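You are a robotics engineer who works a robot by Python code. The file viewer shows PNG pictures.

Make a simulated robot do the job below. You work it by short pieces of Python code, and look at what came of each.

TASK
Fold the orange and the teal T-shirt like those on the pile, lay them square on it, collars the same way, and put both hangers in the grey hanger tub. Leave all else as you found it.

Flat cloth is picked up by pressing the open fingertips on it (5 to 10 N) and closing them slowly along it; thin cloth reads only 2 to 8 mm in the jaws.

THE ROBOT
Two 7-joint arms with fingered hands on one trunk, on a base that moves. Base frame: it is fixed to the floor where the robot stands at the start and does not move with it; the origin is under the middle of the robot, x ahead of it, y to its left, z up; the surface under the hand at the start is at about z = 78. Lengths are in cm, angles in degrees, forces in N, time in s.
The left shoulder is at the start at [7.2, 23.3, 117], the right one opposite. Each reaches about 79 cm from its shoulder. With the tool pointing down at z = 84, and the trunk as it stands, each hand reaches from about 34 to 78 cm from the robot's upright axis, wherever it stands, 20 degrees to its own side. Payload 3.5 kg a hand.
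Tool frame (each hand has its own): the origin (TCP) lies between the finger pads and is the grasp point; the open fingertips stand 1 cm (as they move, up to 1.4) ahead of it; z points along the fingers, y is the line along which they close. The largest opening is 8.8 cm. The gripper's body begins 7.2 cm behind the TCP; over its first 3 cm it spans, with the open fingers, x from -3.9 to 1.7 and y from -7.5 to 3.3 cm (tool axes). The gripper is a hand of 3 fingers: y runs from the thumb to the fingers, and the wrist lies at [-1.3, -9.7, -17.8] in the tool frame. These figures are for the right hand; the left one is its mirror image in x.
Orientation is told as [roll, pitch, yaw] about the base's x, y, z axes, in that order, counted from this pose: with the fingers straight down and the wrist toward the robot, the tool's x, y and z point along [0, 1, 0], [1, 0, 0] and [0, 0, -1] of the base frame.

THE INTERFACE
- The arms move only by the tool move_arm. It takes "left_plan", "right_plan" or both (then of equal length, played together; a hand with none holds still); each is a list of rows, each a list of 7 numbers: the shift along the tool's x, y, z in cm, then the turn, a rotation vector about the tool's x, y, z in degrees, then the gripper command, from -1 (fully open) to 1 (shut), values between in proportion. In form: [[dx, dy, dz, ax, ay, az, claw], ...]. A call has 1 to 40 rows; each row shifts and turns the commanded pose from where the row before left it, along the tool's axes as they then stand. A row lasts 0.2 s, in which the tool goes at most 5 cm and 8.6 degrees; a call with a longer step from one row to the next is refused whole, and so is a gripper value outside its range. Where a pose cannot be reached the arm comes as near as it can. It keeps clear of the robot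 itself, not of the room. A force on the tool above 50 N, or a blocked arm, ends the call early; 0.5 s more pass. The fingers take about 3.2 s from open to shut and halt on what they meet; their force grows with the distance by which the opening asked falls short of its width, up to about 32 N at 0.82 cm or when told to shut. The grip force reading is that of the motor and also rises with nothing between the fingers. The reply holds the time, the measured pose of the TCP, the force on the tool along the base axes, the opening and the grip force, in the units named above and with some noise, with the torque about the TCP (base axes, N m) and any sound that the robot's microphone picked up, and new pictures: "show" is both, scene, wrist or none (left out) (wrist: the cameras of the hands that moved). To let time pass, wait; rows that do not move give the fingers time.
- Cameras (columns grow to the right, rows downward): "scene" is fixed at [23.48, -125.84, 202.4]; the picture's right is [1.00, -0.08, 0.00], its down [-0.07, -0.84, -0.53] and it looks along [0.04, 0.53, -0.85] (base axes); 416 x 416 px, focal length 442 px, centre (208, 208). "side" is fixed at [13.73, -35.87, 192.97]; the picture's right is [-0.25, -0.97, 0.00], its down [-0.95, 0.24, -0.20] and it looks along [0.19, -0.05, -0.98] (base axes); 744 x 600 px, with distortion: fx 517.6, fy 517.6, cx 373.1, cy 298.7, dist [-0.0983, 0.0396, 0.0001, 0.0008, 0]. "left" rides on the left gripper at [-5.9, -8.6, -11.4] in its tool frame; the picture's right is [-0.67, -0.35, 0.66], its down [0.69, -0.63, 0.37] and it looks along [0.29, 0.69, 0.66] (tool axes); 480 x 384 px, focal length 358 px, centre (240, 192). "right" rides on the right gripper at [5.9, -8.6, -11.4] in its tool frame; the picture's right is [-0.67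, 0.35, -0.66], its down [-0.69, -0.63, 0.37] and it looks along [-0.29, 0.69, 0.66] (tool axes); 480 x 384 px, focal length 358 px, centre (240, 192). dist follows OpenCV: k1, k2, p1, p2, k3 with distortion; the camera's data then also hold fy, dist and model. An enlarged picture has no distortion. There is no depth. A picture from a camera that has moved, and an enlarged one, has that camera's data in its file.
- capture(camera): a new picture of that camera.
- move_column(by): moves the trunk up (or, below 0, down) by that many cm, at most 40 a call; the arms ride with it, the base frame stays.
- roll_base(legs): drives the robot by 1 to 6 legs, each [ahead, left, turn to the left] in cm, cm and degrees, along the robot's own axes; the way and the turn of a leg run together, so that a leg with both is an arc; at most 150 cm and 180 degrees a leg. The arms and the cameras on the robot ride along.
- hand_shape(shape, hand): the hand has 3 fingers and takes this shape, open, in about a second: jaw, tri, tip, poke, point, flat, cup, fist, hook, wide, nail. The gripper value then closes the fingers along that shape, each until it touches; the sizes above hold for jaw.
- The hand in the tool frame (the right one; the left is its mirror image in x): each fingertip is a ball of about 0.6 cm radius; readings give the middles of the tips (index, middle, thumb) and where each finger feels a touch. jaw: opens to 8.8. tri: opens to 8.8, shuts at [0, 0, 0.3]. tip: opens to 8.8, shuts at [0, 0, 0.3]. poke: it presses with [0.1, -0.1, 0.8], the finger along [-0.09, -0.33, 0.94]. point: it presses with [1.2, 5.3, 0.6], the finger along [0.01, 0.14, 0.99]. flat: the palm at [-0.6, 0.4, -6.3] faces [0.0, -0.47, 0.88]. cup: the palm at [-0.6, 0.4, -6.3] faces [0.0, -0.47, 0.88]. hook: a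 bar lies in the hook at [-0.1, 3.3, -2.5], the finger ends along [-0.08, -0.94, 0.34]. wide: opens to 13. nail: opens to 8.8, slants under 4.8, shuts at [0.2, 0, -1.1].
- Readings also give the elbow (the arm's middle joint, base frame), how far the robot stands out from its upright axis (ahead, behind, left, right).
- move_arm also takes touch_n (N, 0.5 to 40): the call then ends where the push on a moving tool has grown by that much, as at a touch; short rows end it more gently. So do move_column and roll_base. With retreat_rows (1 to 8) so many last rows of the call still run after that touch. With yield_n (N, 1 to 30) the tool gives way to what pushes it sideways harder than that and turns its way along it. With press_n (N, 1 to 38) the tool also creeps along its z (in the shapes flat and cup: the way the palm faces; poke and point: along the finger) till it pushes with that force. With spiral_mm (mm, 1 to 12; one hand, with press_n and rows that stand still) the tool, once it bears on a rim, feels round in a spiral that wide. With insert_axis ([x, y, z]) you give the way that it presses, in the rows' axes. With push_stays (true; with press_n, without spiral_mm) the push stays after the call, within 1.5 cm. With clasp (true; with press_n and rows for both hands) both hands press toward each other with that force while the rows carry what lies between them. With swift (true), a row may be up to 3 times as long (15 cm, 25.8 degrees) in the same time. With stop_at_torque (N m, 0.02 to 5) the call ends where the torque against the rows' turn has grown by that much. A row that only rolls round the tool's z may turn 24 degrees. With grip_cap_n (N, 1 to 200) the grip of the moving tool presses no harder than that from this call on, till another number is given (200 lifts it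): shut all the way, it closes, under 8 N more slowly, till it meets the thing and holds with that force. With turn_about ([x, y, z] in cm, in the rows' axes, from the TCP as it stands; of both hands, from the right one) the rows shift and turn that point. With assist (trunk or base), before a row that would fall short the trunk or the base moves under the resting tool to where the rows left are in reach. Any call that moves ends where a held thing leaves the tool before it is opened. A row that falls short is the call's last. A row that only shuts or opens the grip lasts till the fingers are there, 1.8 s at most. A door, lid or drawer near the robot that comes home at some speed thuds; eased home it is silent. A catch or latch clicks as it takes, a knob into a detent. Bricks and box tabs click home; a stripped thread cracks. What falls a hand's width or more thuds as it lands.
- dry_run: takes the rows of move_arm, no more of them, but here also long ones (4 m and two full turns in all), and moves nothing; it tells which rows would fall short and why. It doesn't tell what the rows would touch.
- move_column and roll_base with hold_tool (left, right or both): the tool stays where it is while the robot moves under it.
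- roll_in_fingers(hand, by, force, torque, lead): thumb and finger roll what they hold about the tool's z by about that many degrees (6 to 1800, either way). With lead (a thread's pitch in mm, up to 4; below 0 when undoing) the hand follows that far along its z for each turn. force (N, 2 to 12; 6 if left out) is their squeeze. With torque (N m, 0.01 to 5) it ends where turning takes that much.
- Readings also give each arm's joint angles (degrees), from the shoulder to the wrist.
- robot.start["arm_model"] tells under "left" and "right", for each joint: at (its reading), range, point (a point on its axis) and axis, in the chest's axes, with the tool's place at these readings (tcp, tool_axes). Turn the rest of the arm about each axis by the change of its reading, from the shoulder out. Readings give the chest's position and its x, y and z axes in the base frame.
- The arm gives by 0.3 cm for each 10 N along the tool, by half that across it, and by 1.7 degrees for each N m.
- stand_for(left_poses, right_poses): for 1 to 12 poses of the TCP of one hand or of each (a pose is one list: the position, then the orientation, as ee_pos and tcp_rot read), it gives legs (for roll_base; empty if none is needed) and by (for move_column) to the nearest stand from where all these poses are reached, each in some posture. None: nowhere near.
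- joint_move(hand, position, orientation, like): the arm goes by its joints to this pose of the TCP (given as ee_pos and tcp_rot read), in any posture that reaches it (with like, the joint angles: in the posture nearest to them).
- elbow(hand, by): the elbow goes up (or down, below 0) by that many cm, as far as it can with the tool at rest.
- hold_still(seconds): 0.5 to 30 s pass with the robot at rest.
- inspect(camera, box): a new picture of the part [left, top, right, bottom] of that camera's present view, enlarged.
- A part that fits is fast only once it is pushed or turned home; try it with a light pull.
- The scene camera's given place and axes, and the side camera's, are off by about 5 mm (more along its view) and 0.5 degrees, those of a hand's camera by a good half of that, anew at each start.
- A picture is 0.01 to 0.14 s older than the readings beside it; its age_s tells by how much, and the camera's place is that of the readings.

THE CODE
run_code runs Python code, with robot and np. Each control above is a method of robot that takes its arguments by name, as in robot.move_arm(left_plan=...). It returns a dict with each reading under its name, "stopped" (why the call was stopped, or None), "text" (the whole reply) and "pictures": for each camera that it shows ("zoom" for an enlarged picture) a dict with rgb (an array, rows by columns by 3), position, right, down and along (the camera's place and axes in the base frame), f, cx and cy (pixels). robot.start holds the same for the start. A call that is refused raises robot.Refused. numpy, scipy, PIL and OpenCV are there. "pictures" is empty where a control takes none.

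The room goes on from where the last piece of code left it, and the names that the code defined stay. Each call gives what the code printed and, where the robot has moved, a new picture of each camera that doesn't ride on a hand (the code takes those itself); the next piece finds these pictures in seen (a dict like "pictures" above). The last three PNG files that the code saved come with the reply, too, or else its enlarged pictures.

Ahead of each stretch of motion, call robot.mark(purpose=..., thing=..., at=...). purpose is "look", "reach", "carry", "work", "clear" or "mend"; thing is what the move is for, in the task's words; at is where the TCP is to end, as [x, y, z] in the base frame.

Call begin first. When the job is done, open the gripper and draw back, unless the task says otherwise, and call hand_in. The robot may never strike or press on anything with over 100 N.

Request:
begin()

```text
The code runs in /workdir/runs/start0.
t: 0.0
left_ee_pos: [56.06, 1.0, 102.92]
left_tcp_rot: [0.1, 0.1, 0.0]
left_ft_force: [0.0, 0.0, 0.0]
left_moment: [0.0, 0.0, 0.0]
left_grip_width: 8.77
left_gripper_force: 0.0
left_shape: jaw
left_fingertips: [[-0.47, 4.92, 0.24], [0.92, 5.01, 0.33], [-0.04, -5.06, 0.08]]
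left_joint angles: [102.9, 39.0, -79.0, 94.0, 91.9, -93.9, 109.2]
left_elbow: [36.4, 29.4, 122.4]
right_ee_pos: [37.28, -32.59, 89.94]
right_tcp_rot: [0.0, 0.0, 0.1]
right_ft_force: [0.0, 0.0, 0.0]
right_moment: [0.0, 0.0, 0.0]
right_grip_width: 8.77
right_gripper_force: 0.1
right_shape: jaw
right_fingertips: [[0.55, 4.89, 0.19], [-0.9, 5.05, 0.22], [-0.02, -4.97, 0.07]]
right_joint angles: [3.7, 93.4, -14.8, 140.8, 59.9, -66.5, 86.1]
right_elbow: [8.6, -54.1, 115.7]
trunk travel left (down, up): [-23.0, 22.4]
robot x, y, heading: [0.05, 0.23, -0.2]
stands out: [62.0, 23.0, 35.0, 61.0]
chest position: [1.35, -0.15, 115.35]
chest axes: [[0.9907, 0.0002, -0.1363], [0.0, 1.0, 0.0013], [0.1363, -0.0013, 0.9907]]
at 0 s; pictures: scene, side
```

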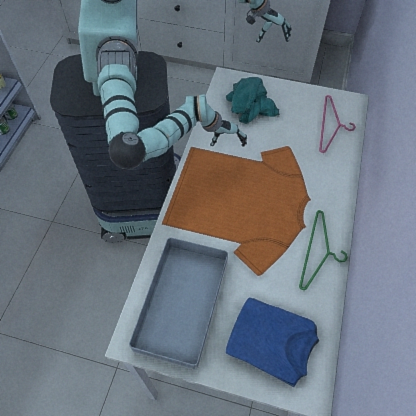

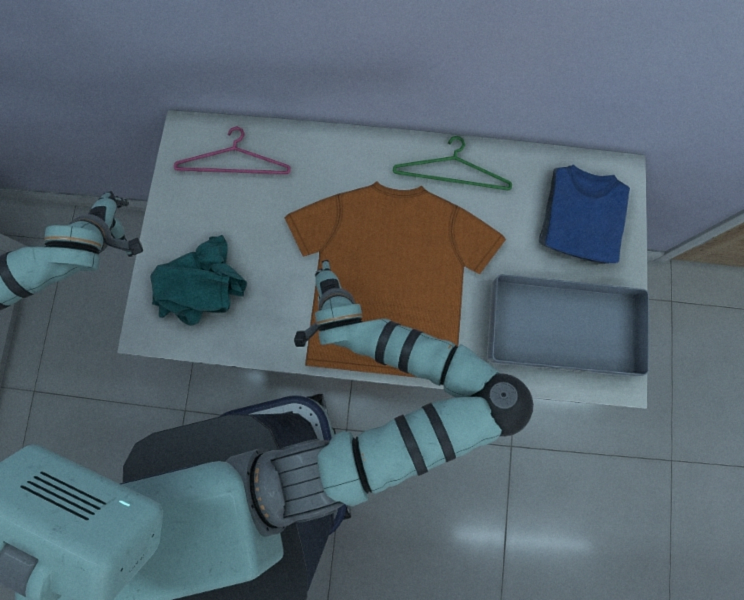

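```python
import numpy as np, cv2
from PIL import Image
print(robot.start.keys())
for k,v in robot.start['pictures'].items():
    print(k, {a:(b if a!='rgb' else b.shape) for a,b in v.items()})
print(robot.start['arm_model'])
r=robot.inspect(camera='side', box=[520,145,660,285])
print(r['text'])
z=r['pictures']['zoom']; print({a:(b if a!='rgb' else b.shape) for a,b in z.items()})
Image.fromarray(z['rgb']).save('a.png'); z_pile_side=z
r=robot.inspect(camera='scene', box=[215,285,335,405])
z=r['pictures']['zoom']; print({a:(b if a!='rgb' else b.shape) for a,b in z.items()})
Image.fromarray(z['rgb']).save('b.png'); z_pile_scene=z
r=robot.inspect(camera='side', box=[135,215,265,345])
z=r['pictures']['zoom']; Image.fromarray(z['rgb']).save('c.png'); z_teal_side=z
```

```text
dict_keys(['stopped', 'text', 't', 'left_ee_pos', 'left_tcp_rot', 'left_ft_force', 'left_moment', 'left_grip_width', 'left_gripper_force', 'left_shape', 'left_fingertips', 'left_joint angles', 'left_elbow', 'right_ee_pos', 'right_tcp_rot', 'right_ft_force', 'right_moment', 'right_grip_width', 'right_gripper_force', 'right_shape', 'right_fingertips', 'right_joint angles', 'right_elbow', 'trunk travel left (down, up)', 'robot x, y, heading', 'stands out', 'chest position', 'chest axes', 'pictures', 'arm_model'])
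scene {'position': array([  23.48, -125.84,  202.4 ]), 'right': array([ 0.9966, -0.083 ,  0.    ]), 'down': array([-0.0702, -0.8435, -0.5325]), 'along': array([ 0.0442,  0.5307, -0.8464]), 'f': 442.0, 'cx': 208.0, 'cy': 208.0, 'age_s': 0.026, 'rgb': (416, 416, 3)}
right {'position': array([ 28.63, -26.69, 101.33]), 'right': array([ 0.3496, -0.6679,  0.6571]), 'down': array([-0.6281, -0.6874, -0.3645]), 'along': array([ 0.6952, -0.2854, -0.6598]), 'f': 357.5, 'cx': 240.0, 'cy': 192.0, 'age_s': 0.047, 'rgb': (384, 480, 3)}
left {'position': array([ 47.54,  -4.82, 114.35]), 'right': array([-0.349 , -0.6702, -0.655 ]), 'down': array([-0.63  ,  0.6853, -0.3655]), 'along': array([ 0.6938,  0.285 , -0.6613]), 'f': 357.5, 'cx': 240.0, 'cy': 192.0, 'age_s': 0.025, 'rgb': (384, 480, 3)}
side {'position': array([ 13.73, -35.87, 192.97]), 'right': array([-0.2482, -0.9687,  0.    ]), 'down': array([-0.9496,  0.2433, -0.1976]), 'along': array([ 0.1914, -0.049 , -0.9803]), 'f': 517.6, 'cx': 373.1, 'cy': 298.7, 'fy': 517.6, 'dist': array([-0.0983,  0.0396,  0.0001,  0.0008,  0.    ]), 'model': 'radial', 'age_s': 0.044, 'rgb': (600, 744, 3)}
{'left': {'at': [102.92, 38.97, -78.97, 93.96, 91.88, -93.89, 109.24], 'range': [[-66.0, 170.0], [-23.0, 147.0], [-147.0, 147.0], [2.0, 144.0], [-164.0, 164.0], [-164.0, 164.0], [-172.0, 172.0]], 'point': [[3.67, 17.45, 0.07], [5.61, 23.47, 2.39], [13.77, 26.12, 5.19], [33.74, 29.56, 11.7], [38.68, 21.36, 12.29], [43.52, 2.55, 11.65], [47.41, 2.55, 7.76]], 'axis': [[0.0006, -0.9557, -0.2943], [-0.2262, -0.2868, 0.9309], [-0.9043, -0.2934, -0.3101], [0.2913, 0.1071, -0.9506], [-0.2489, 0.968, 0.0328], [-0.9322, 0.2846, -0.2236], [-0.7063, 0.0003, 0.708]], 'slides': [False, False, False, False, False, False, False], 'tcp': [55.57, 1.27, -4.62], 'tool_axes':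 [[-0.0006, 1.0, -0.001], [0.9904, 0.0007, 0.138], [0.138, -0.001, -0.9904]]}, 'right': {'at': [3.68, 93.43, -14.8, 140.79, 59.94, -66.47, 86.14], 'range': [[-66.0, 170.0], [-23.0, 147.0], [-147.0, 147.0], [2.0, 144.0], [-164.0, 164.0], [-164.0, 164.0], [-172.0, 172.0]], 'point': [[3.66, -17.15, 0.11], [3.79, -23.89, 0.12], [3.92, -32.9, 0.68], [7.07, -53.93, 1.42], [14.86, -48.66, -0.44], [26.7, -33.59, -3.74], [30.59, -33.6, -7.63]], 'axis': [[-0.001, -0.955, 0.2968], [-0.9978, -0.0189, -0.064], [0.0149, -0.998, 0.0617], [0.192, 0.0634, 0.9794], [0.6088, 0.775, -0.1695], [0.9647, -0.0561, 0.2574], [0.7071, -0.001, -0.7071]], 'slides': [False, False, False, False, False, False, False], 'tcp': [38.77, -32.35, -20.0], 'tool_axes': [[-0.0015, 1.0, -0.0029], [0.9903, 0.0019, 0.1392], [0.1392, -0.0027, -0.9903]]}}
4.15 times; it has an f, cx and cy of its own
{'position': array([ 13.73, -35.87, 192.97]), 'right': array([-0.2482, -0.9687,  0.    ]), 'down': array([-0.9496,  0.2433, -0.1976]), 'along': array([ 0.1914, -0.049 , -0.9803]), 'f': 2147.6, 'cx': -550.6, 'cy': 660.0, 'age_s': 0.044, 'rgb': (603, 744, 3)}
{'position': array([  23.48, -125.84,  202.4 ]), 'right': array([ 0.9966, -0.083 ,  0.    ]), 'down': array([-0.0702, -0.8435, -0.5325]), 'along': array([ 0.0442,  0.5307, -0.8464]), 'f': 1532.4, 'cx': -24.3, 'cy': -266.9, 'age_s': 0.026, 'rgb': (416, 416, 3)}
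at 0 s; pictures: a.png, b.png, c.png
```

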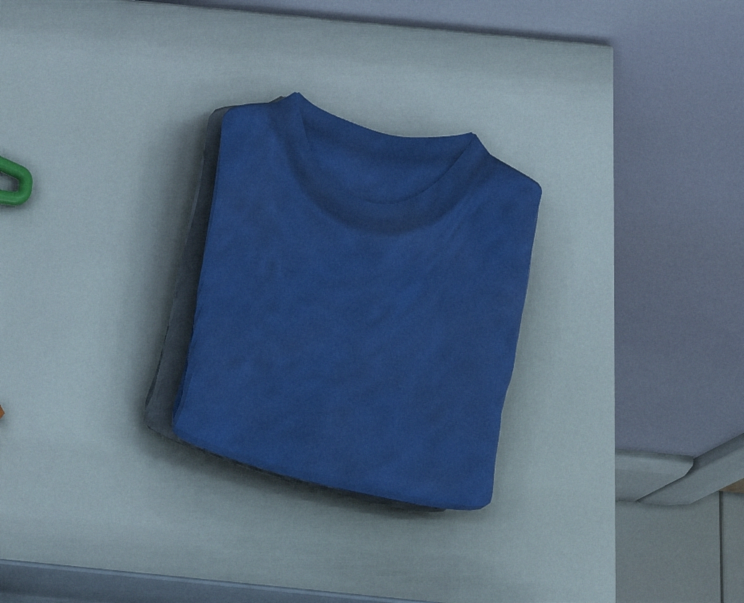

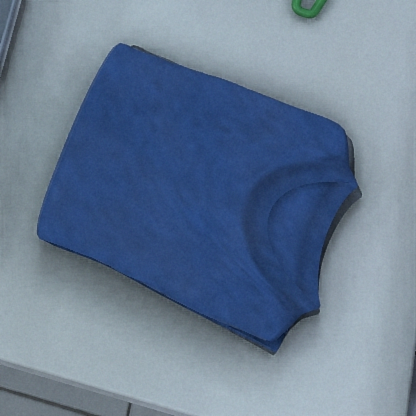

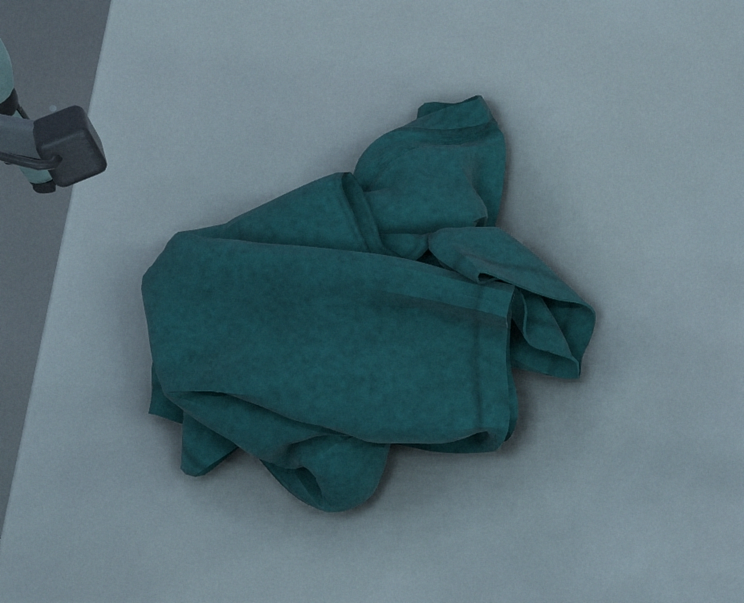

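```python
def ray(p,u,v):
    if 'dist' in p and p.get('dist') is not None:
        K=np.array([[p['f'],0,p['cx']],[0,p.get('fy',p['f']),p['cy']],[0,0,1]])
        x,y=cv2.undistortPoints(np.array([[[u,v]]],float),K,np.array(p['dist']))[0,0]
    else:
        x=(u-p['cx'])/p['f']; y=(v-p['cy'])/p['f']
    d=np.array(p['along'])+x*np.array(p['right'])+y*np.array(p['down'])
    return np.array(p['position'],float), d/np.linalg.norm(d)
def onz(p,u,v,z=78.):
    o,d=ray(p,u,v); return o+d*(z-o[2])/d[2]
def proj(p,P):
    P=np.atleast_2d(np.array(P,float))-np.array(p['position'])
    zc=P@np.array(p['along']); x=P@np.array(p['right'])/zc; y=P@np.array(p['down'])/zc
    if 'dist' in p and p.get('dist') is not None:
        k1,k2,p1,p2,k3=p['dist']; r2=x*x+y*y; f=1+k1*r2+k2*r2*r2+k3*r2**3
        x,y=x*f+2*p1*x*y+p2*(r2+2*x*x), y*f+p1*(r2+2*y*y)+2*p2*x*y
    return np.stack([p['cx']+p['f']*x,p['cy']+p.get('fy',p['f'])*y],1)
def tri(*obs):
    A=np.zeros((3,3));b=np.zeros(3);rs=[]
    for p,u,v in obs:
        o,d=ray(p,u,v); M=np.eye(3)-np.outer(d,d);A+=M;b+=M@o;rs.append((o,M))
    X=np.linalg.solve(A,b); return X,[round(float(np.linalg.norm(M@(X-o))),2) for o,M in rs]
def ortho(p,x0,x1,y0,y1,z=78.,s=8,grid=10):
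    # top view: x up, y to left
    xs=np.arange(x1,x0,-1/s); ys=np.arange(y1,y0,-1/s)
    X,Y=np.meshgrid(xs,ys,indexing='ij')
    uv=proj(p,np.stack([X.ravel(),Y.ravel(),np.full(X.size,z)],1)).astype(np.float32)
    im=cv2.remap(np.ascontiguousarray(p['rgb']),uv[:,0].reshape(X.shape),uv[:,1].reshape(X.shape),cv2.INTER_CUBIC)
    im=np.clip(im.astype(float)*1.4,0,255).astype(np.uint8)
    if grid:
        ov=im.copy()
        for x in np.arange(np.ceil(x0/grid)*grid,x1,grid):
            r=int(round((x1-x)*s)); cv2.line(ov,(0,r),(im.shape[1],r),(255,255,0),1)
        for y in np.arange(np.ceil(y0/grid)*grid,y1,grid):
            c=int(round((y1-y)*s)); cv2.line(ov,(c,0),(c,im.shape[0]),(255,255,0),1)
        im=cv2.addWeighted(im,0.7,ov,0.3,0)
        for x in np.arange(np.ceil(x0/grid)*grid,x1,grid):
            cv2.putText(im,'%d'%x,(2,int((x1-x)*s)-2),0,0.4,(255,255,0),1)
        for y in np.arange(np.ceil(y0/grid)*grid,y1,grid):
            cv2.putText(im,'%d'%y,(int((y1-y)*s)+2,12),0,0.4,(255,255,0),1)
    return im
def save(im,n): Image.fromarray(im).save(n)
np.set_printoptions(precision=2,suppress=True)
S0=robot.start['pictures']['side']; C0=robot.start['pictures']['scene']
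save(ortho(S0,0,100,-125,20,s=7),'a.png')
save(ortho(C0,0,100,-125,20,s=7),'b.png')
r=robot.inspect(camera='side', box=[275,165,515,390])
z_or=r['pictures']['zoom']; save(z_or['rgb'],'c.png')
for (a,b) in [((168,111),(216,68)),((646,155),(330,429)),((647,407),(106,357)),((118,352),(0,0))]:
    print(onz(S0,*a),onz(C0,*b))
```

```text
[95.71 -3.53 78.  ] [38.99 20.34 78.  ]
[  54.62 -116.19   78.  ] [  55.25 -116.22   78.  ]
[ -2.91 -94.75  78.  ] [ -1.92 -93.65  78.  ]
[38.61 17.66 78.  ] [-58.31  76.    78.  ]
at 0 s; pictures: a.png, b.png, c.png
```

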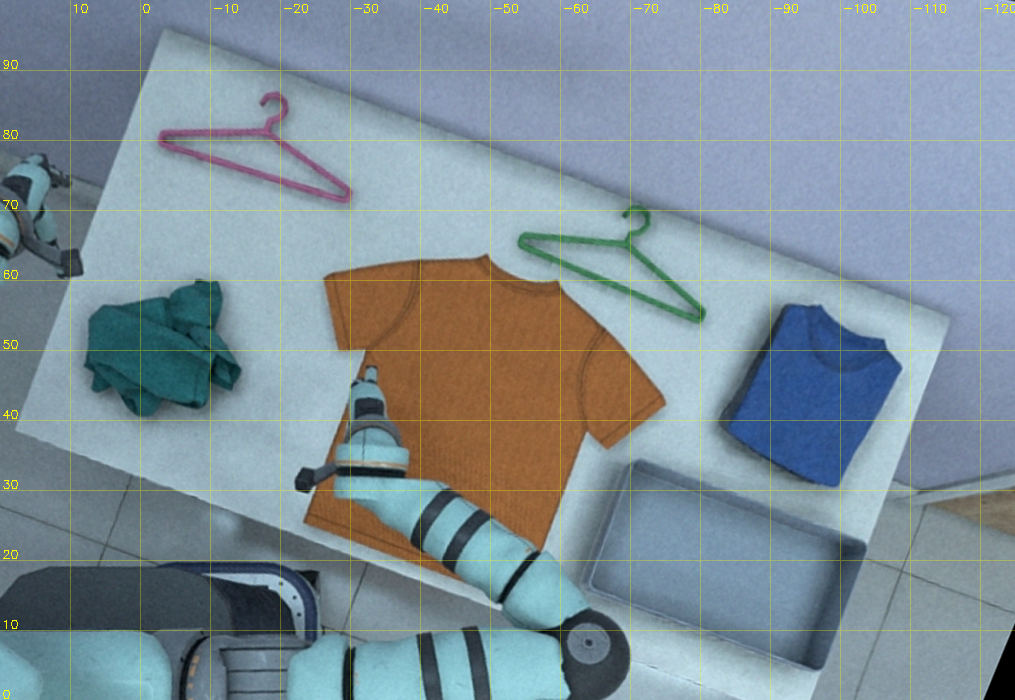

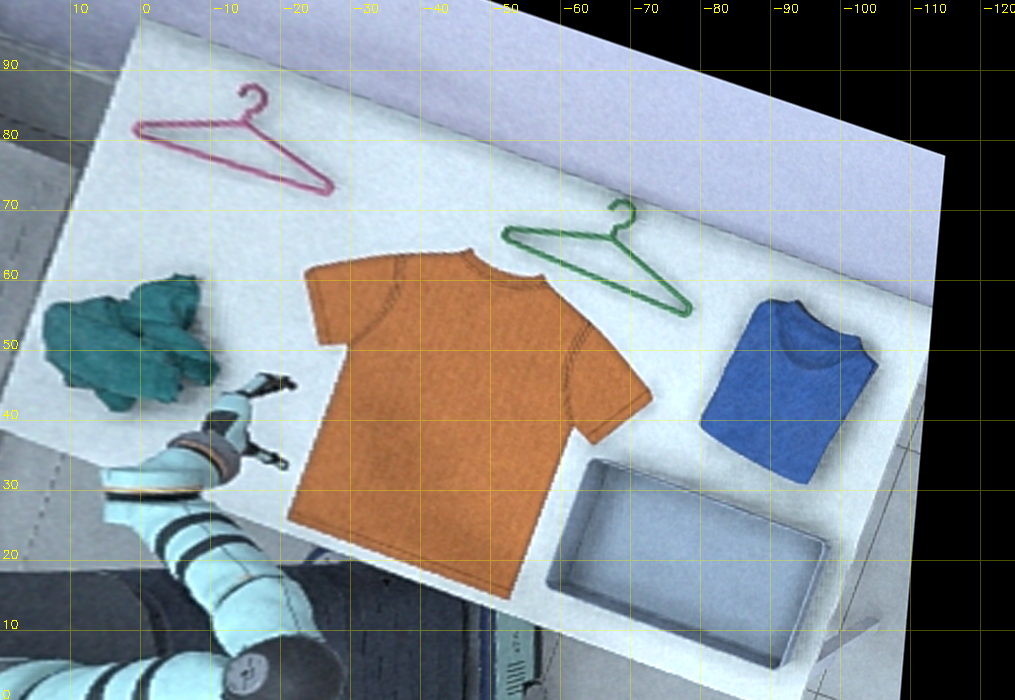

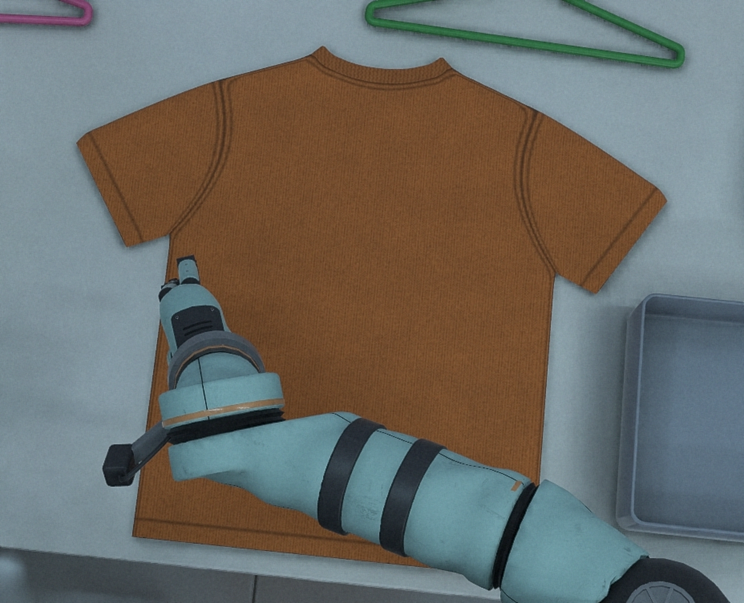

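```python
from scipy.spatial.transform import Rotation as Rot
R0=np.array([[0,1,0],[1,0,0],[0,0,-1.]]).T
def rotm(rpy): return Rot.from_euler('xyz',rpy,degrees=True).as_matrix()@R0
def rpy_of(R): return Rot.from_matrix(R@R0.T).as_euler('xyz',degrees=True)
st=robot.start
def tips(st,h): return np.array(st[h+'_ee_pos'])+np.array(st[h+'_fingertips'])@rotm(st[h+'_tcp_rot']).T
ims=[]
zz={}
for cam,P in (('side',S0),('scene',C0)):
    for h in ('left','right'):
        T=tips(st,h); c=proj(P,T).mean(0); w=45 if cam=='side' else 30
        box=[int(c[0]-w),max(0,int(c[1]-w)),int(c[0]+w),max(0,int(c[1]-w))+2*w]
        z=robot.inspect(camera=cam,box=box)['pictures']['zoom']; zz[cam,h]=z
        im=np.clip(z['rgb']*1.4,0,255).astype(np.uint8)
        uv=proj(z,T); print(cam,h,uv,im.shape)
        for q in uv: cv2.circle(im,(int(round(q[0])),int(round(q[1]))),3,(255,0,0),-1)
        ims.append(im)
save(np.hstack(ims[:2]),'a.png'); save(np.hstack(ims[2:]),'b.png')
save(np.hstack([st['pictures']['left']['rgb'],st['pictures']['right']['rgb']]),'c.png')
```

```text
side left [[386.13 199.11]
 [339.26 208.71]
 [422.58 523.55]] (603, 744, 3)
side right [[331.24 209.11]
 [375.86 193.1 ]
 [424.3  509.53]] (603, 744, 3)
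scene left [[281.54 214.92]
 [278.18 198.33]
 [ 82.58 217.12]] (416, 416, 3)
scene right [[276.1  194.52]
 [283.22 218.25]
 [ 70.94 215.74]] (416, 416, 3)
at 0 s; pictures: a.png, b.png, c.png
```

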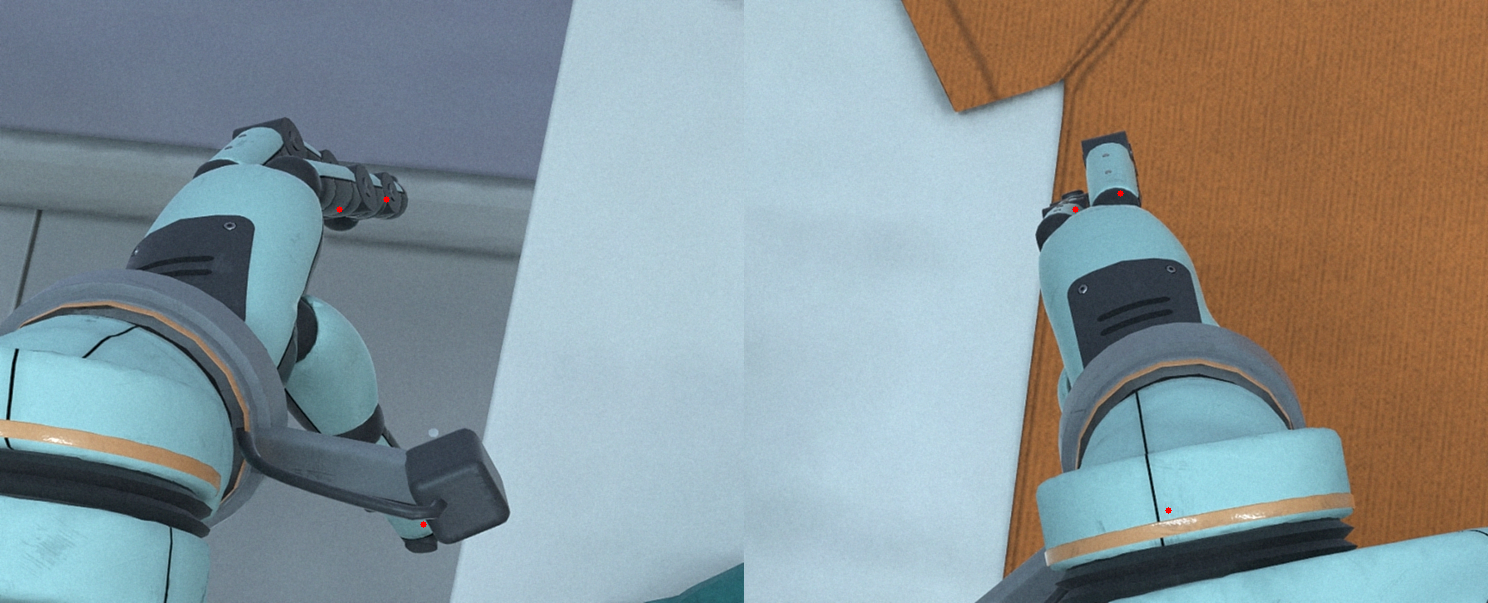

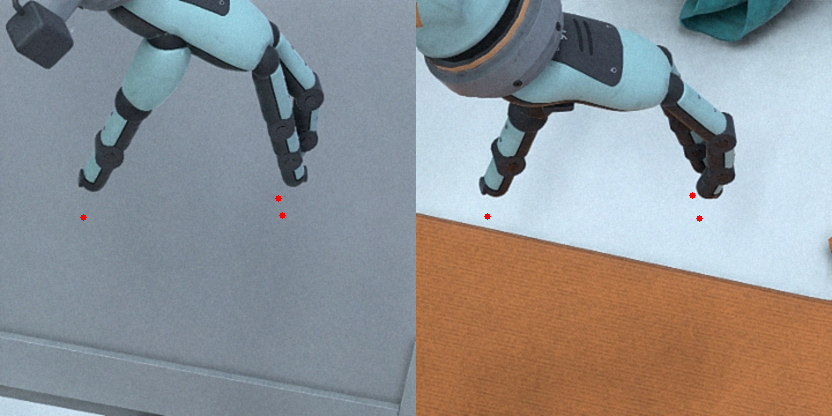

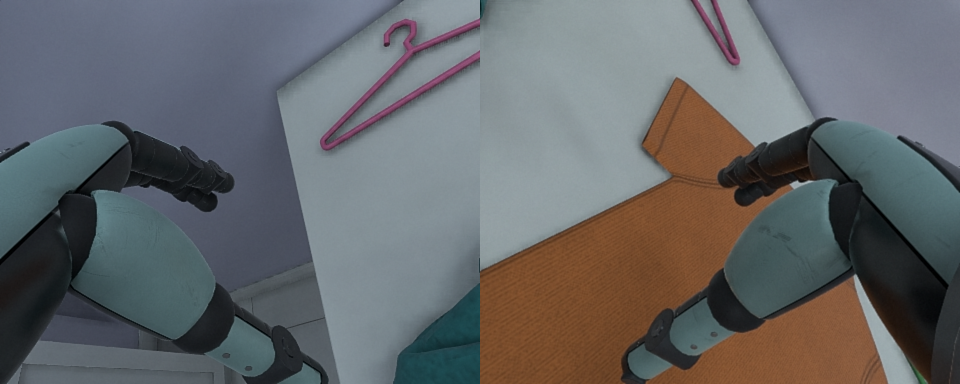

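```python
def zoom(cam,box): return robot.inspect(camera=cam,box=[int(b) for b in box])['pictures']['zoom']
def bright(im,g=1.4): return np.clip(im*g,0,255).astype(np.uint8)
def mosaic(cam,box,n=(2,2),scale=None):
    "undistorted stitched enlarged picture with camera data"
    l,t,r,b=box; w=(r-l)/n[0]; h=(b-t)/n[1]; zs=[]
    for j in range(n[1]):
        for i in range(n[0]):
            zs.append(zoom(cam,[max(0,l+i*w-3),max(0,t+j*h-3),min(l+(i+1)*w+3,{'scene':416,'side':744}.get(cam,480)),min(t+(j+1)*h+3,{'scene':416,'side':600}.get(cam,384))]))
    f=np.mean([z['f'] for z in zs]) if scale is None else scale
    x0=min(-z['cx']/z['f'] for z in zs); x1=max((z['rgb'].shape[1]-z['cx'])/z['f'] for z in zs)
    y0=min(-z['cy']/z['f'] for z in zs); y1=max((z['rgb'].shape[0]-z['cy'])/z['f'] for z in zs)
    W=int((x1-x0)*f);H=int((y1-y0)*f); out=np.zeros((H,W,3),np.float32); wt=np.zeros((H,W,1),np.float32)
    cx=-x0*f; cy=-y0*f
    for z in zs:
        s=f/z['f']; M=np.array([[s,0,cx-s*z['cx']],[0,s,cy-s*z['cy']]])
        hh,ww=z['rgb'].shape[:2]
        m=np.minimum.outer(np.minimum(np.arange(hh),np.arange(hh)[::-1]),np.minimum(np.arange(ww),np.arange(ww)[::-1])).clip(0,20).astype(np.float32)
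        a=cv2.warpAffine(z['rgb'].astype(np.float32),M,(W,H),flags=cv2.INTER_CUBIC,borderMode=cv2.BORDER_REPLICATE); mm=cv2.warpAffine(m,M,(W,H))[...,None]
        out+=a*mm; wt+=mm
    p={k:zs[0][k] for k in ('position','right','down','along')}; p.update(f=f,cx=cx,cy=cy,rgb=np.clip(out/np.maximum(wt,1e-6),0,255).astype(np.uint8))
    return p
Mc=mosaic('scene',[96,56,380,416],(3,4),scale=442*3.5); print(Mc['rgb'].shape,Mc['cx'],Mc['cy'])
save(bright(Mc['rgb'],1.2),'a.png')
Ms=mosaic('side',[110,100,660,415],(4,3),scale=517.6*2.6); print(Ms['rgb'].shape,Ms['cx'],Ms['cy'])
save(bright(Ms['rgb']),'b.png')
Mr=mosaic('right',[0,0,480,384],(2,2),scale=715); Ml=mosaic('left',[0,0,480,384],(2,2),scale=715)
print(Mr['rgb'].shape,Mr['cx'],Mr['cy'])
save(bright(np.hstack([Ml['rgb'],Mr['rgb']])),'c.png')
```

```text
(1279, 1014, 3) 402.4606014465169 551.1830065359477
(885, 1502, 3) 719.0982353406663 554.1396346776451
(768, 959, 3) 479.98437500000006 384.0078125
at 0 s; pictures: a.png, b.png, c.png
```

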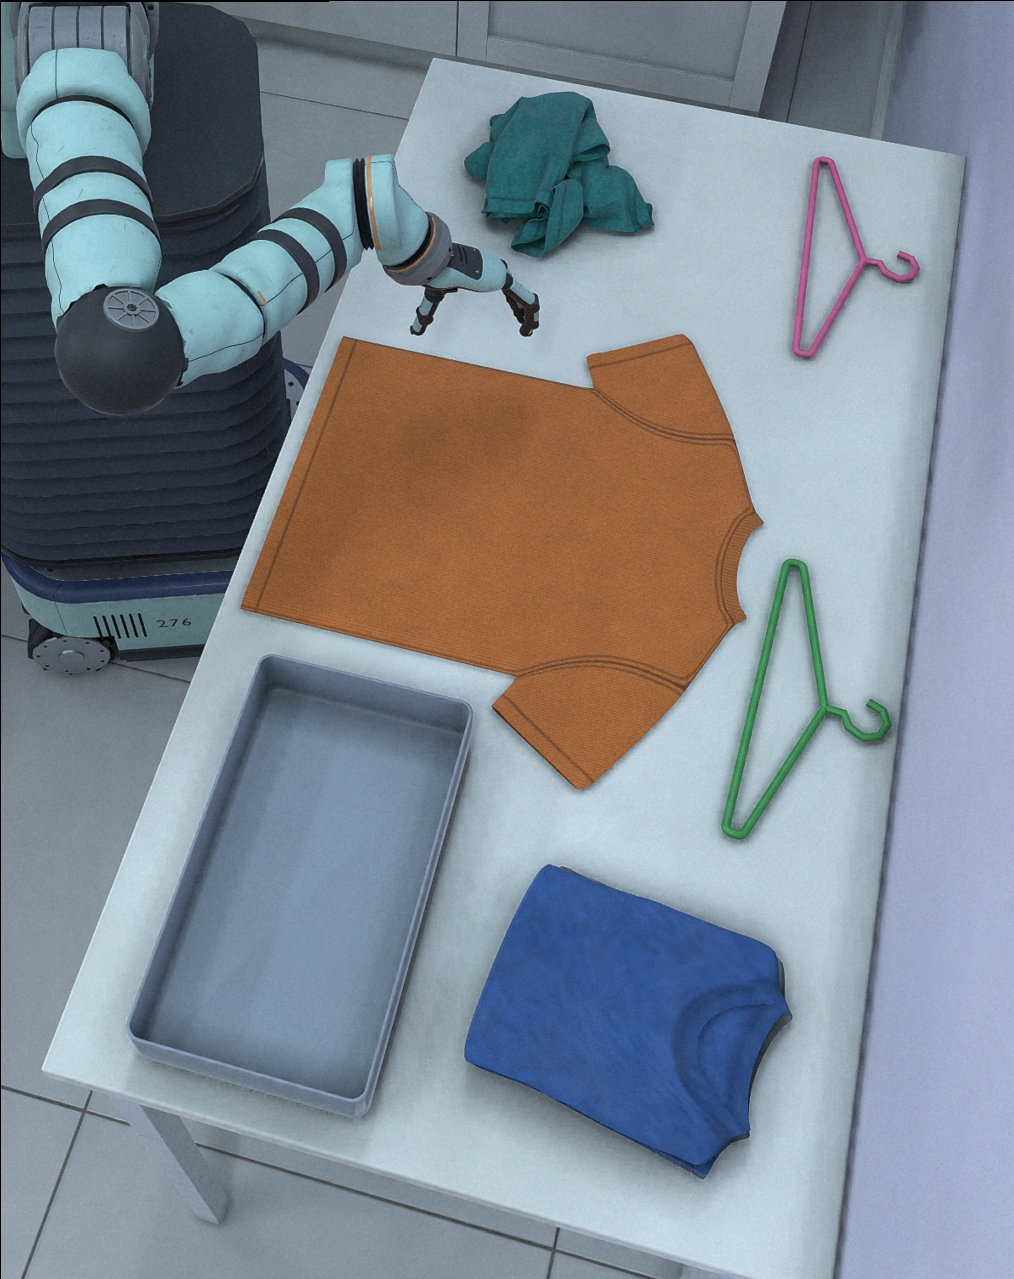

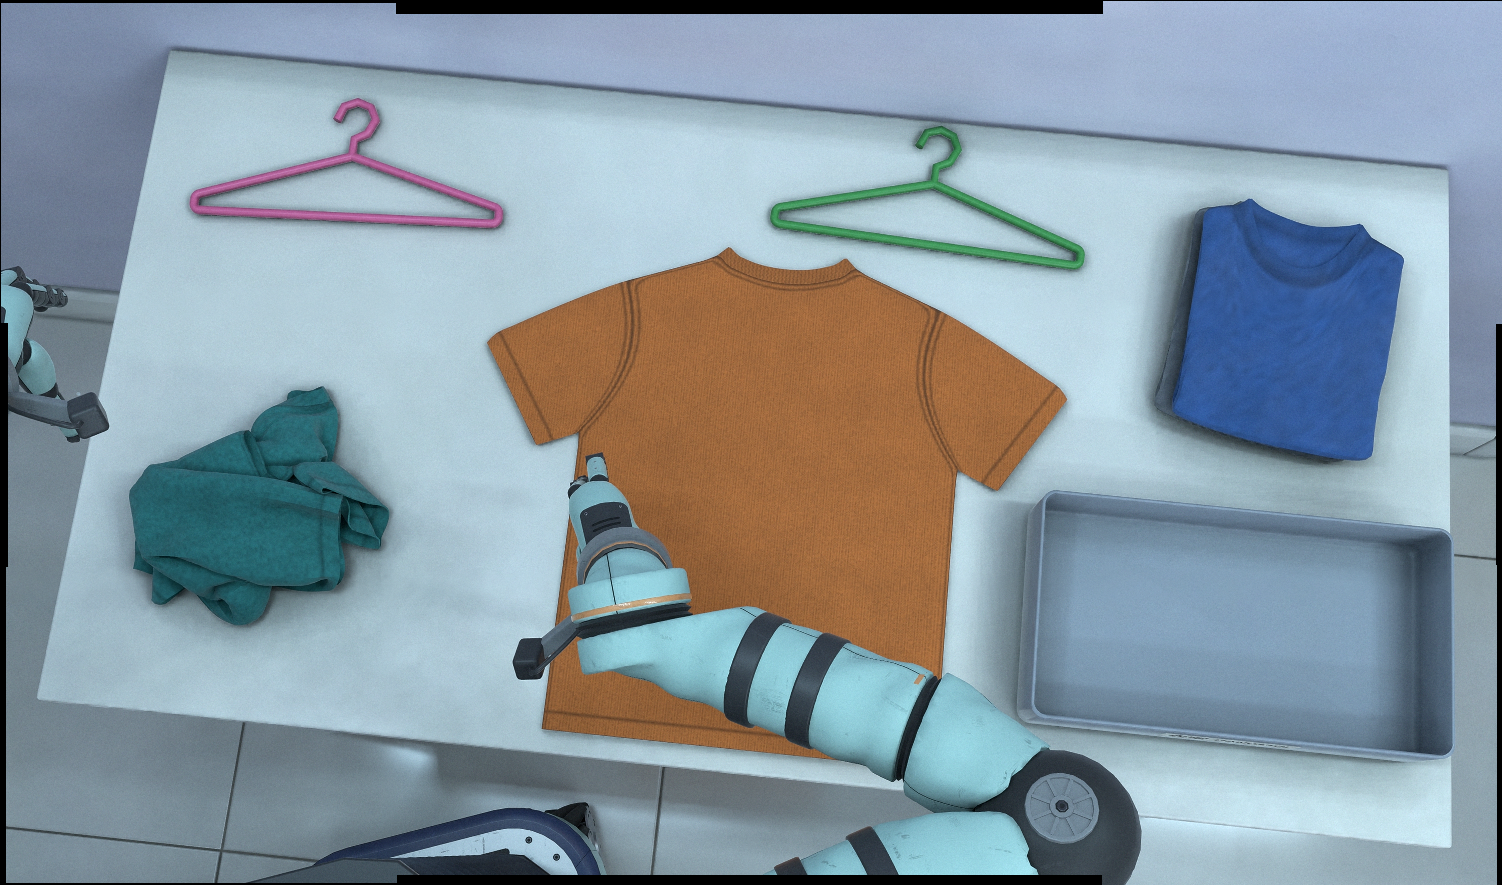

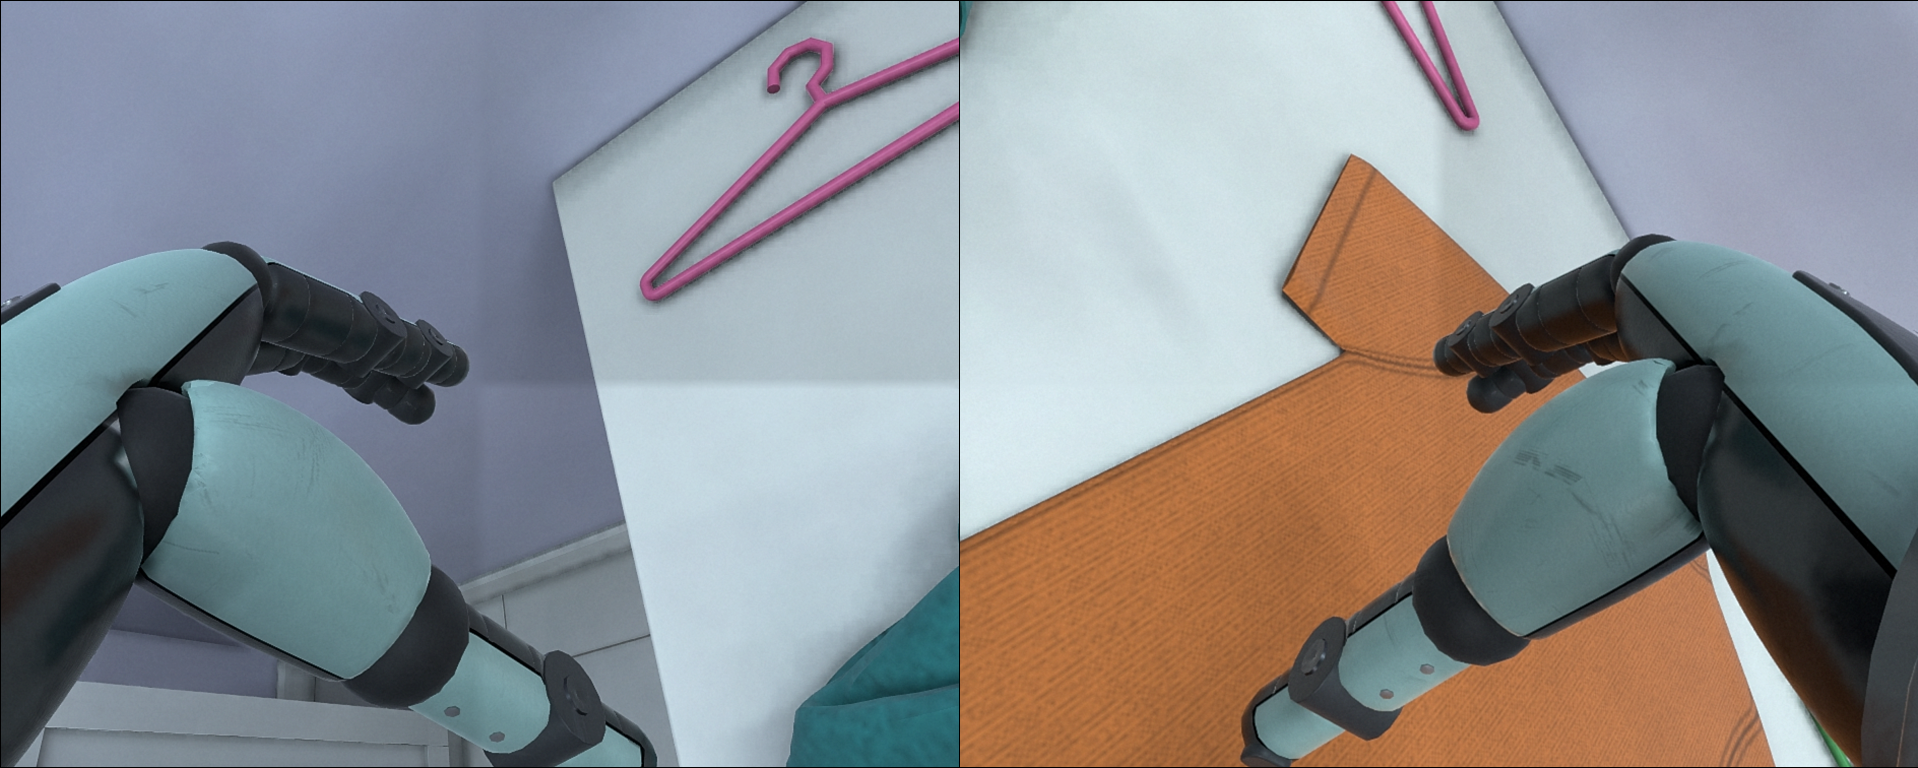

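```python
from scipy.optimize import least_squares
cams={'c':Mc,'s':Ms,'l':Ml,'r':Mr}
# name: (height over table or None, obs)
O={
'tFL':(0,{'c':(964,156),'s':(171,50),'l':(553,183)}),
'tNL':(0,{'c':(434,58),'s':(38,697)}),
'tNR':(0,{'c':(42,1070),'s':(1450,846)}),
'slT':(0.3,{'c':(682,335),'s':(487,343),'r':(1351-959,155)}),
'slB':(0.3,{'c':(587,355),'s':(538,445),'r':(1283-959,289)}),
'apL':(0.3,{'c':(594,389),'s':(579,434),'r':(1343-959,352)}),
'hemL':(0.3,{'c':(343,337),'s':(543,728)}),
'colL':(0.3,{'c':(763,523),'s':(729,247)}),
'colR':(0.3,{'c':(747,619),'s':(847,258)}),
'srT':(0.3,{'c':(580,790),'s':(1067,399)}),
'srB':(0.3,{'c':(492,707),'s':(996,490)}),
'apR':(0.3,{'c':(518,676),'s':(958,471)}),
'pkJ':(0.5,{'c':(863,260),'s':(353,156),'l':(822,102)}),
'pkL':(0.5,{'c':(824,160),'s':(195,202),'l':(648,289)}),
'pkR':(0.5,{'c':(804,354),'s':(499,215),'r':(1469-959,124)}),
'grJ':(0.5,{'c':(825,709),'s':(935,183)}),
'grL':(0.5,{'c':(794,563),'s':(775,215)}),
'grR':(0.5,{'c':(735,834),'s':(1080,257)}),
'pcL':(None,{'c':(791,1017),'s':(1250,199)}),
'pcR':(None,{'c':(749,1135),'s':(1361,224)}),
}
def adj(p,x):
    q=dict(p); R=Rot.from_rotvec(np.radians(x[:3])).as_matrix()
    for k in ('right','down','along'): q[k]=R@np.array(p[k])
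    q['position']=np.array(p['position'])+x[3:6]; return q
known=[(zz['scene','left'],'c',tips(st,'left')[2],(92,180)),(zz['scene','left'],'c',tips(st,'left')[0],(293,175)),
       (zz['scene','right'],'c',tips(st,'right')[2],(492-0-416+416-416+0,185)),]
known=[(zz['scene','left'],'c',tips(st,'left')[2],(92,180)),(zz['scene','left'],'c',tips(st,'left')[0],(293,175)),
       (zz['scene','right'],'c',tips(st,'right')[2],(493-416,185)),(zz['scene','right'],'c',tips(st,'right')[1],(709-416,187)),
       (zz['side','left'],'s',tips(st,'left')[0],(389,200)),(zz['side','left'],'s',tips(st,'left')[1],(343,211)),(zz['side','left'],'s',tips(st,'left')[2],(423,528)),
       (Ml,'l',tips(st,'left')[0],(445,364)),(Ml,'l',tips(st,'left')[1],(413,402)),(Mr,'r',tips(st,'right')[0],(1457-959,355)),(Mr,'r',tips(st,'right')[1],(1490-959,391))]
names=list(O); ck=list(cams)
x0=np.concatenate([np.zeros(24),[78.]]+[onz(Ms,*O[n][1]['s']) for n in names])
def res(x):
    r=[]; cx={k:x[6*i:6*i+6] for i,k in enumerate(ck)}
    for k in ck: r+=list(cx[k]/(np.array([.4,.4,.4,.5,.5,.5])*(1 if k in 'cs' else .6)))
    r.append((x[24]-78)/0.7)
    for i,n in enumerate(names):
        P=x[25+3*i:28+3*i]; h,ob=O[n]
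        if h is not None: r.append((P[2]-x[24]-h)/0.1)
        for k,uv in ob.items(): r+=list((proj(adj(cams[k],cx[k]),P)[0]-uv)/1.5)
    for p,k,P,uv in known: r+=list((proj(adj(p,cx[k]),P)[0]-uv)/4)
    return np.array(r)
sol=least_squares(res,x0); x=sol.x
print('rms',np.sqrt(np.mean(sol.fun**2)),'table z',x[24])
CAL={dict(c='scene',s='side',l='left',r='right')[k]:x[6*i:6*i+6] for i,k in enumerate(ck)}; print(CAL)
PT={n:x[25+3*i:28+3*i] for i,n in enumerate(names)}
d=PT['tNL']-PT['tNR']; TH=np.degrees(np.arctan2(-d[0],d[1])); print('theta',TH)
U=np.array([np.cos(np.radians(TH)),np.sin(np.radians(TH)),0]); V=np.array([-U[1],U[0],0]); Z=np.array([0,0,1.])
TB=np.stack([U,V,Z],1)
def T(P): return np.array(P)@TB       # base->table
def B(p): return np.array(p)@TB.T     # table->base
for n in names: print(n,PT[n],T(PT[n]))
```

```text
rms 0.37967541541580785 table z 78.07941096047091
{'scene': array([-0.58,  0.32,  0.01,  0.17,  0.27, -0.24]), 'side': array([-0.07, -0.05,  0.11,  0.18,  0.14, -0.15]), 'left': array([ 0.03, -0.15,  0.07,  0.01, -0.17, -0.23]), 'right': array([-0.09, -0.04,  0.01, -0.17, -0.18,  0.24])}
theta -20.206868270655967
tFL [95.97 -3.5  78.09] [91.28 29.87 78.09]
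tNL [38.67 17.68 78.08] [30.18 29.95 78.08]
tNR [ -2.63 -94.53  78.07] [ 30.18 -89.62  78.07]
slT [ 60.16 -26.24  78.4 ] [65.52 -3.85 78.4 ]
slB [ 49.93 -28.37  78.48] [56.66 -9.38 78.48]
apL [ 50.   -32.18  78.32] [ 58.03 -12.93  78.32]
hemL [ 25.46 -23.44  78.37] [ 31.99 -13.2   78.37]
colL [ 63.74 -49.47  78.37] [ 76.91 -24.41  78.37]
colR [ 60.12 -59.61  78.37] [ 77.01 -35.18  78.37]
srT [ 42.47 -74.98  78.38] [ 65.75 -55.7   78.38]
srB [ 35.93 -66.5   78.38] [ 56.69 -49.99  78.38]
apR [ 38.49 -63.71  78.39] [ 58.13 -46.49  78.39]
pkJ [ 80.89 -18.04  78.59] [82.15 11.01 78.59]
pkL [79.99 -3.21 78.58] [76.18 24.61 78.58]
pkR [ 71.9  -29.85  78.53] [77.78 -3.17 78.53]
grJ [ 65.1  -69.3   78.58] [ 85.03 -42.55  78.58]
grL [ 65.64 -54.26  78.58] [ 80.34 -28.25  78.58]
grR [ 54.93 -80.07  78.57] [ 79.21 -56.17  78.57]
pcL [ 55.91 -95.94  80.23] [ 85.61 -70.72  80.23]
pcR [  50.83 -104.42   80.91] [ 83.77 -80.43  80.91]
at 0 s; pictures: none, as the robot has not moved
```

```python
ZT=78.08
def fix(p,cam): return adj(p,CAL[cam]) if cam in ('scene','side') else p
def ortho(p,u0,u1,v0,v1,z=ZT,s=8,grid=5,g=1.4):
    us=u1-np.arange(int((u1-u0)*s))/s; vs=v1-np.arange(int((v1-v0)*s))/s
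    X,Y=np.meshgrid(us,vs,indexing='ij')
    uv=proj(p,B(np.stack([X.ravel(),Y.ravel(),np.full(X.size,z)],1))).astype(np.float32)
    im=cv2.remap(np.ascontiguousarray(p['rgb']),uv[:,0].reshape(X.shape),uv[:,1].reshape(X.shape),cv2.INTER_CUBIC)
    im=bright(im,g)
    if grid:
        ov=im.copy()
        for x in np.arange(np.ceil(u0/grid)*grid,u1,grid):
            r=int(round((u1-x)*s)); cv2.line(ov,(0,r),(im.shape[1],r),(255,255,0),1)
        for y in np.arange(np.ceil(v0/grid)*grid,v1,grid):
            c=int(round((v1-y)*s)); cv2.line(ov,(c,0),(c,im.shape[0]),(255,255,0),1)
        im=cv2.addWeighted(im,0.75,ov,0.25,0)
        for x in np.arange(np.ceil(u0/grid)*grid,u1,grid):
            cv2.putText(im,'%d'%x,(2,int((u1-x)*s)-2),0,0.4,(255,255,0),1)
        for y in np.arange(np.ceil(v0/grid)*grid,v1,grid):
            cv2.putText(im,'%d'%y,(int((v1-y)*s)+2,12),0,0.4,(255,255,0),1)
    return im
Msf=fix(Ms,'side'); Mcf=fix(Mc,'scene')
save(ortho(Msf,20,95,-95,35,s=11),'a.png')
for n,s_,c_ in [('pile NL',(1174,410),(548,866)),('pile NR',(1371,459),(466,1058)),('pile FL',(1205,209),(774,949)),('pile FR',(1403,259),(706,1163)),('neck',(1297,273),(700,1053)),
   ('tub FL',(1048,493),(471,706)),('tub NL',(1031,713),(266,657)),('tub NR',(1450,756),(131,1033)),('tub FR',(1450,532),(364,1100))]:
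    X,e=tri((Msf,*s_),(Mcf,*c_)); print(n,T(X),e)
save(np.hstack([ortho(Msf,55,92,-92,-55,z=81,s=18),ortho(Mcf,55,92,-92,-55,z=81,s=18,g=1.2)]),'b.png')
```

```text
pile NL [ 64.62 -64.22  81.45] [0.06, 0.06]
pile NR [ 61.9  -80.93  81.92] [0.13, 0.13]
pile FL [ 83.38 -66.22  81.73] [0.04, 0.04]
pile FR [ 80.63 -83.59  81.86] [0.23, 0.23]
neck [ 79.22 -75.23  79.76] [0.1, 0.1]
tub FL [ 55.33 -53.2   84.18] [0.03, 0.03]
tub NL [ 37.04 -53.    83.48] [0.03, 0.03]
tub NR [ 37.16 -86.36  84.07] [0.18, 0.18]
tub FR [ 55.51 -86.38  84.25] [0.1, 0.1]
at 0 s; pictures: a.png, b.png
```

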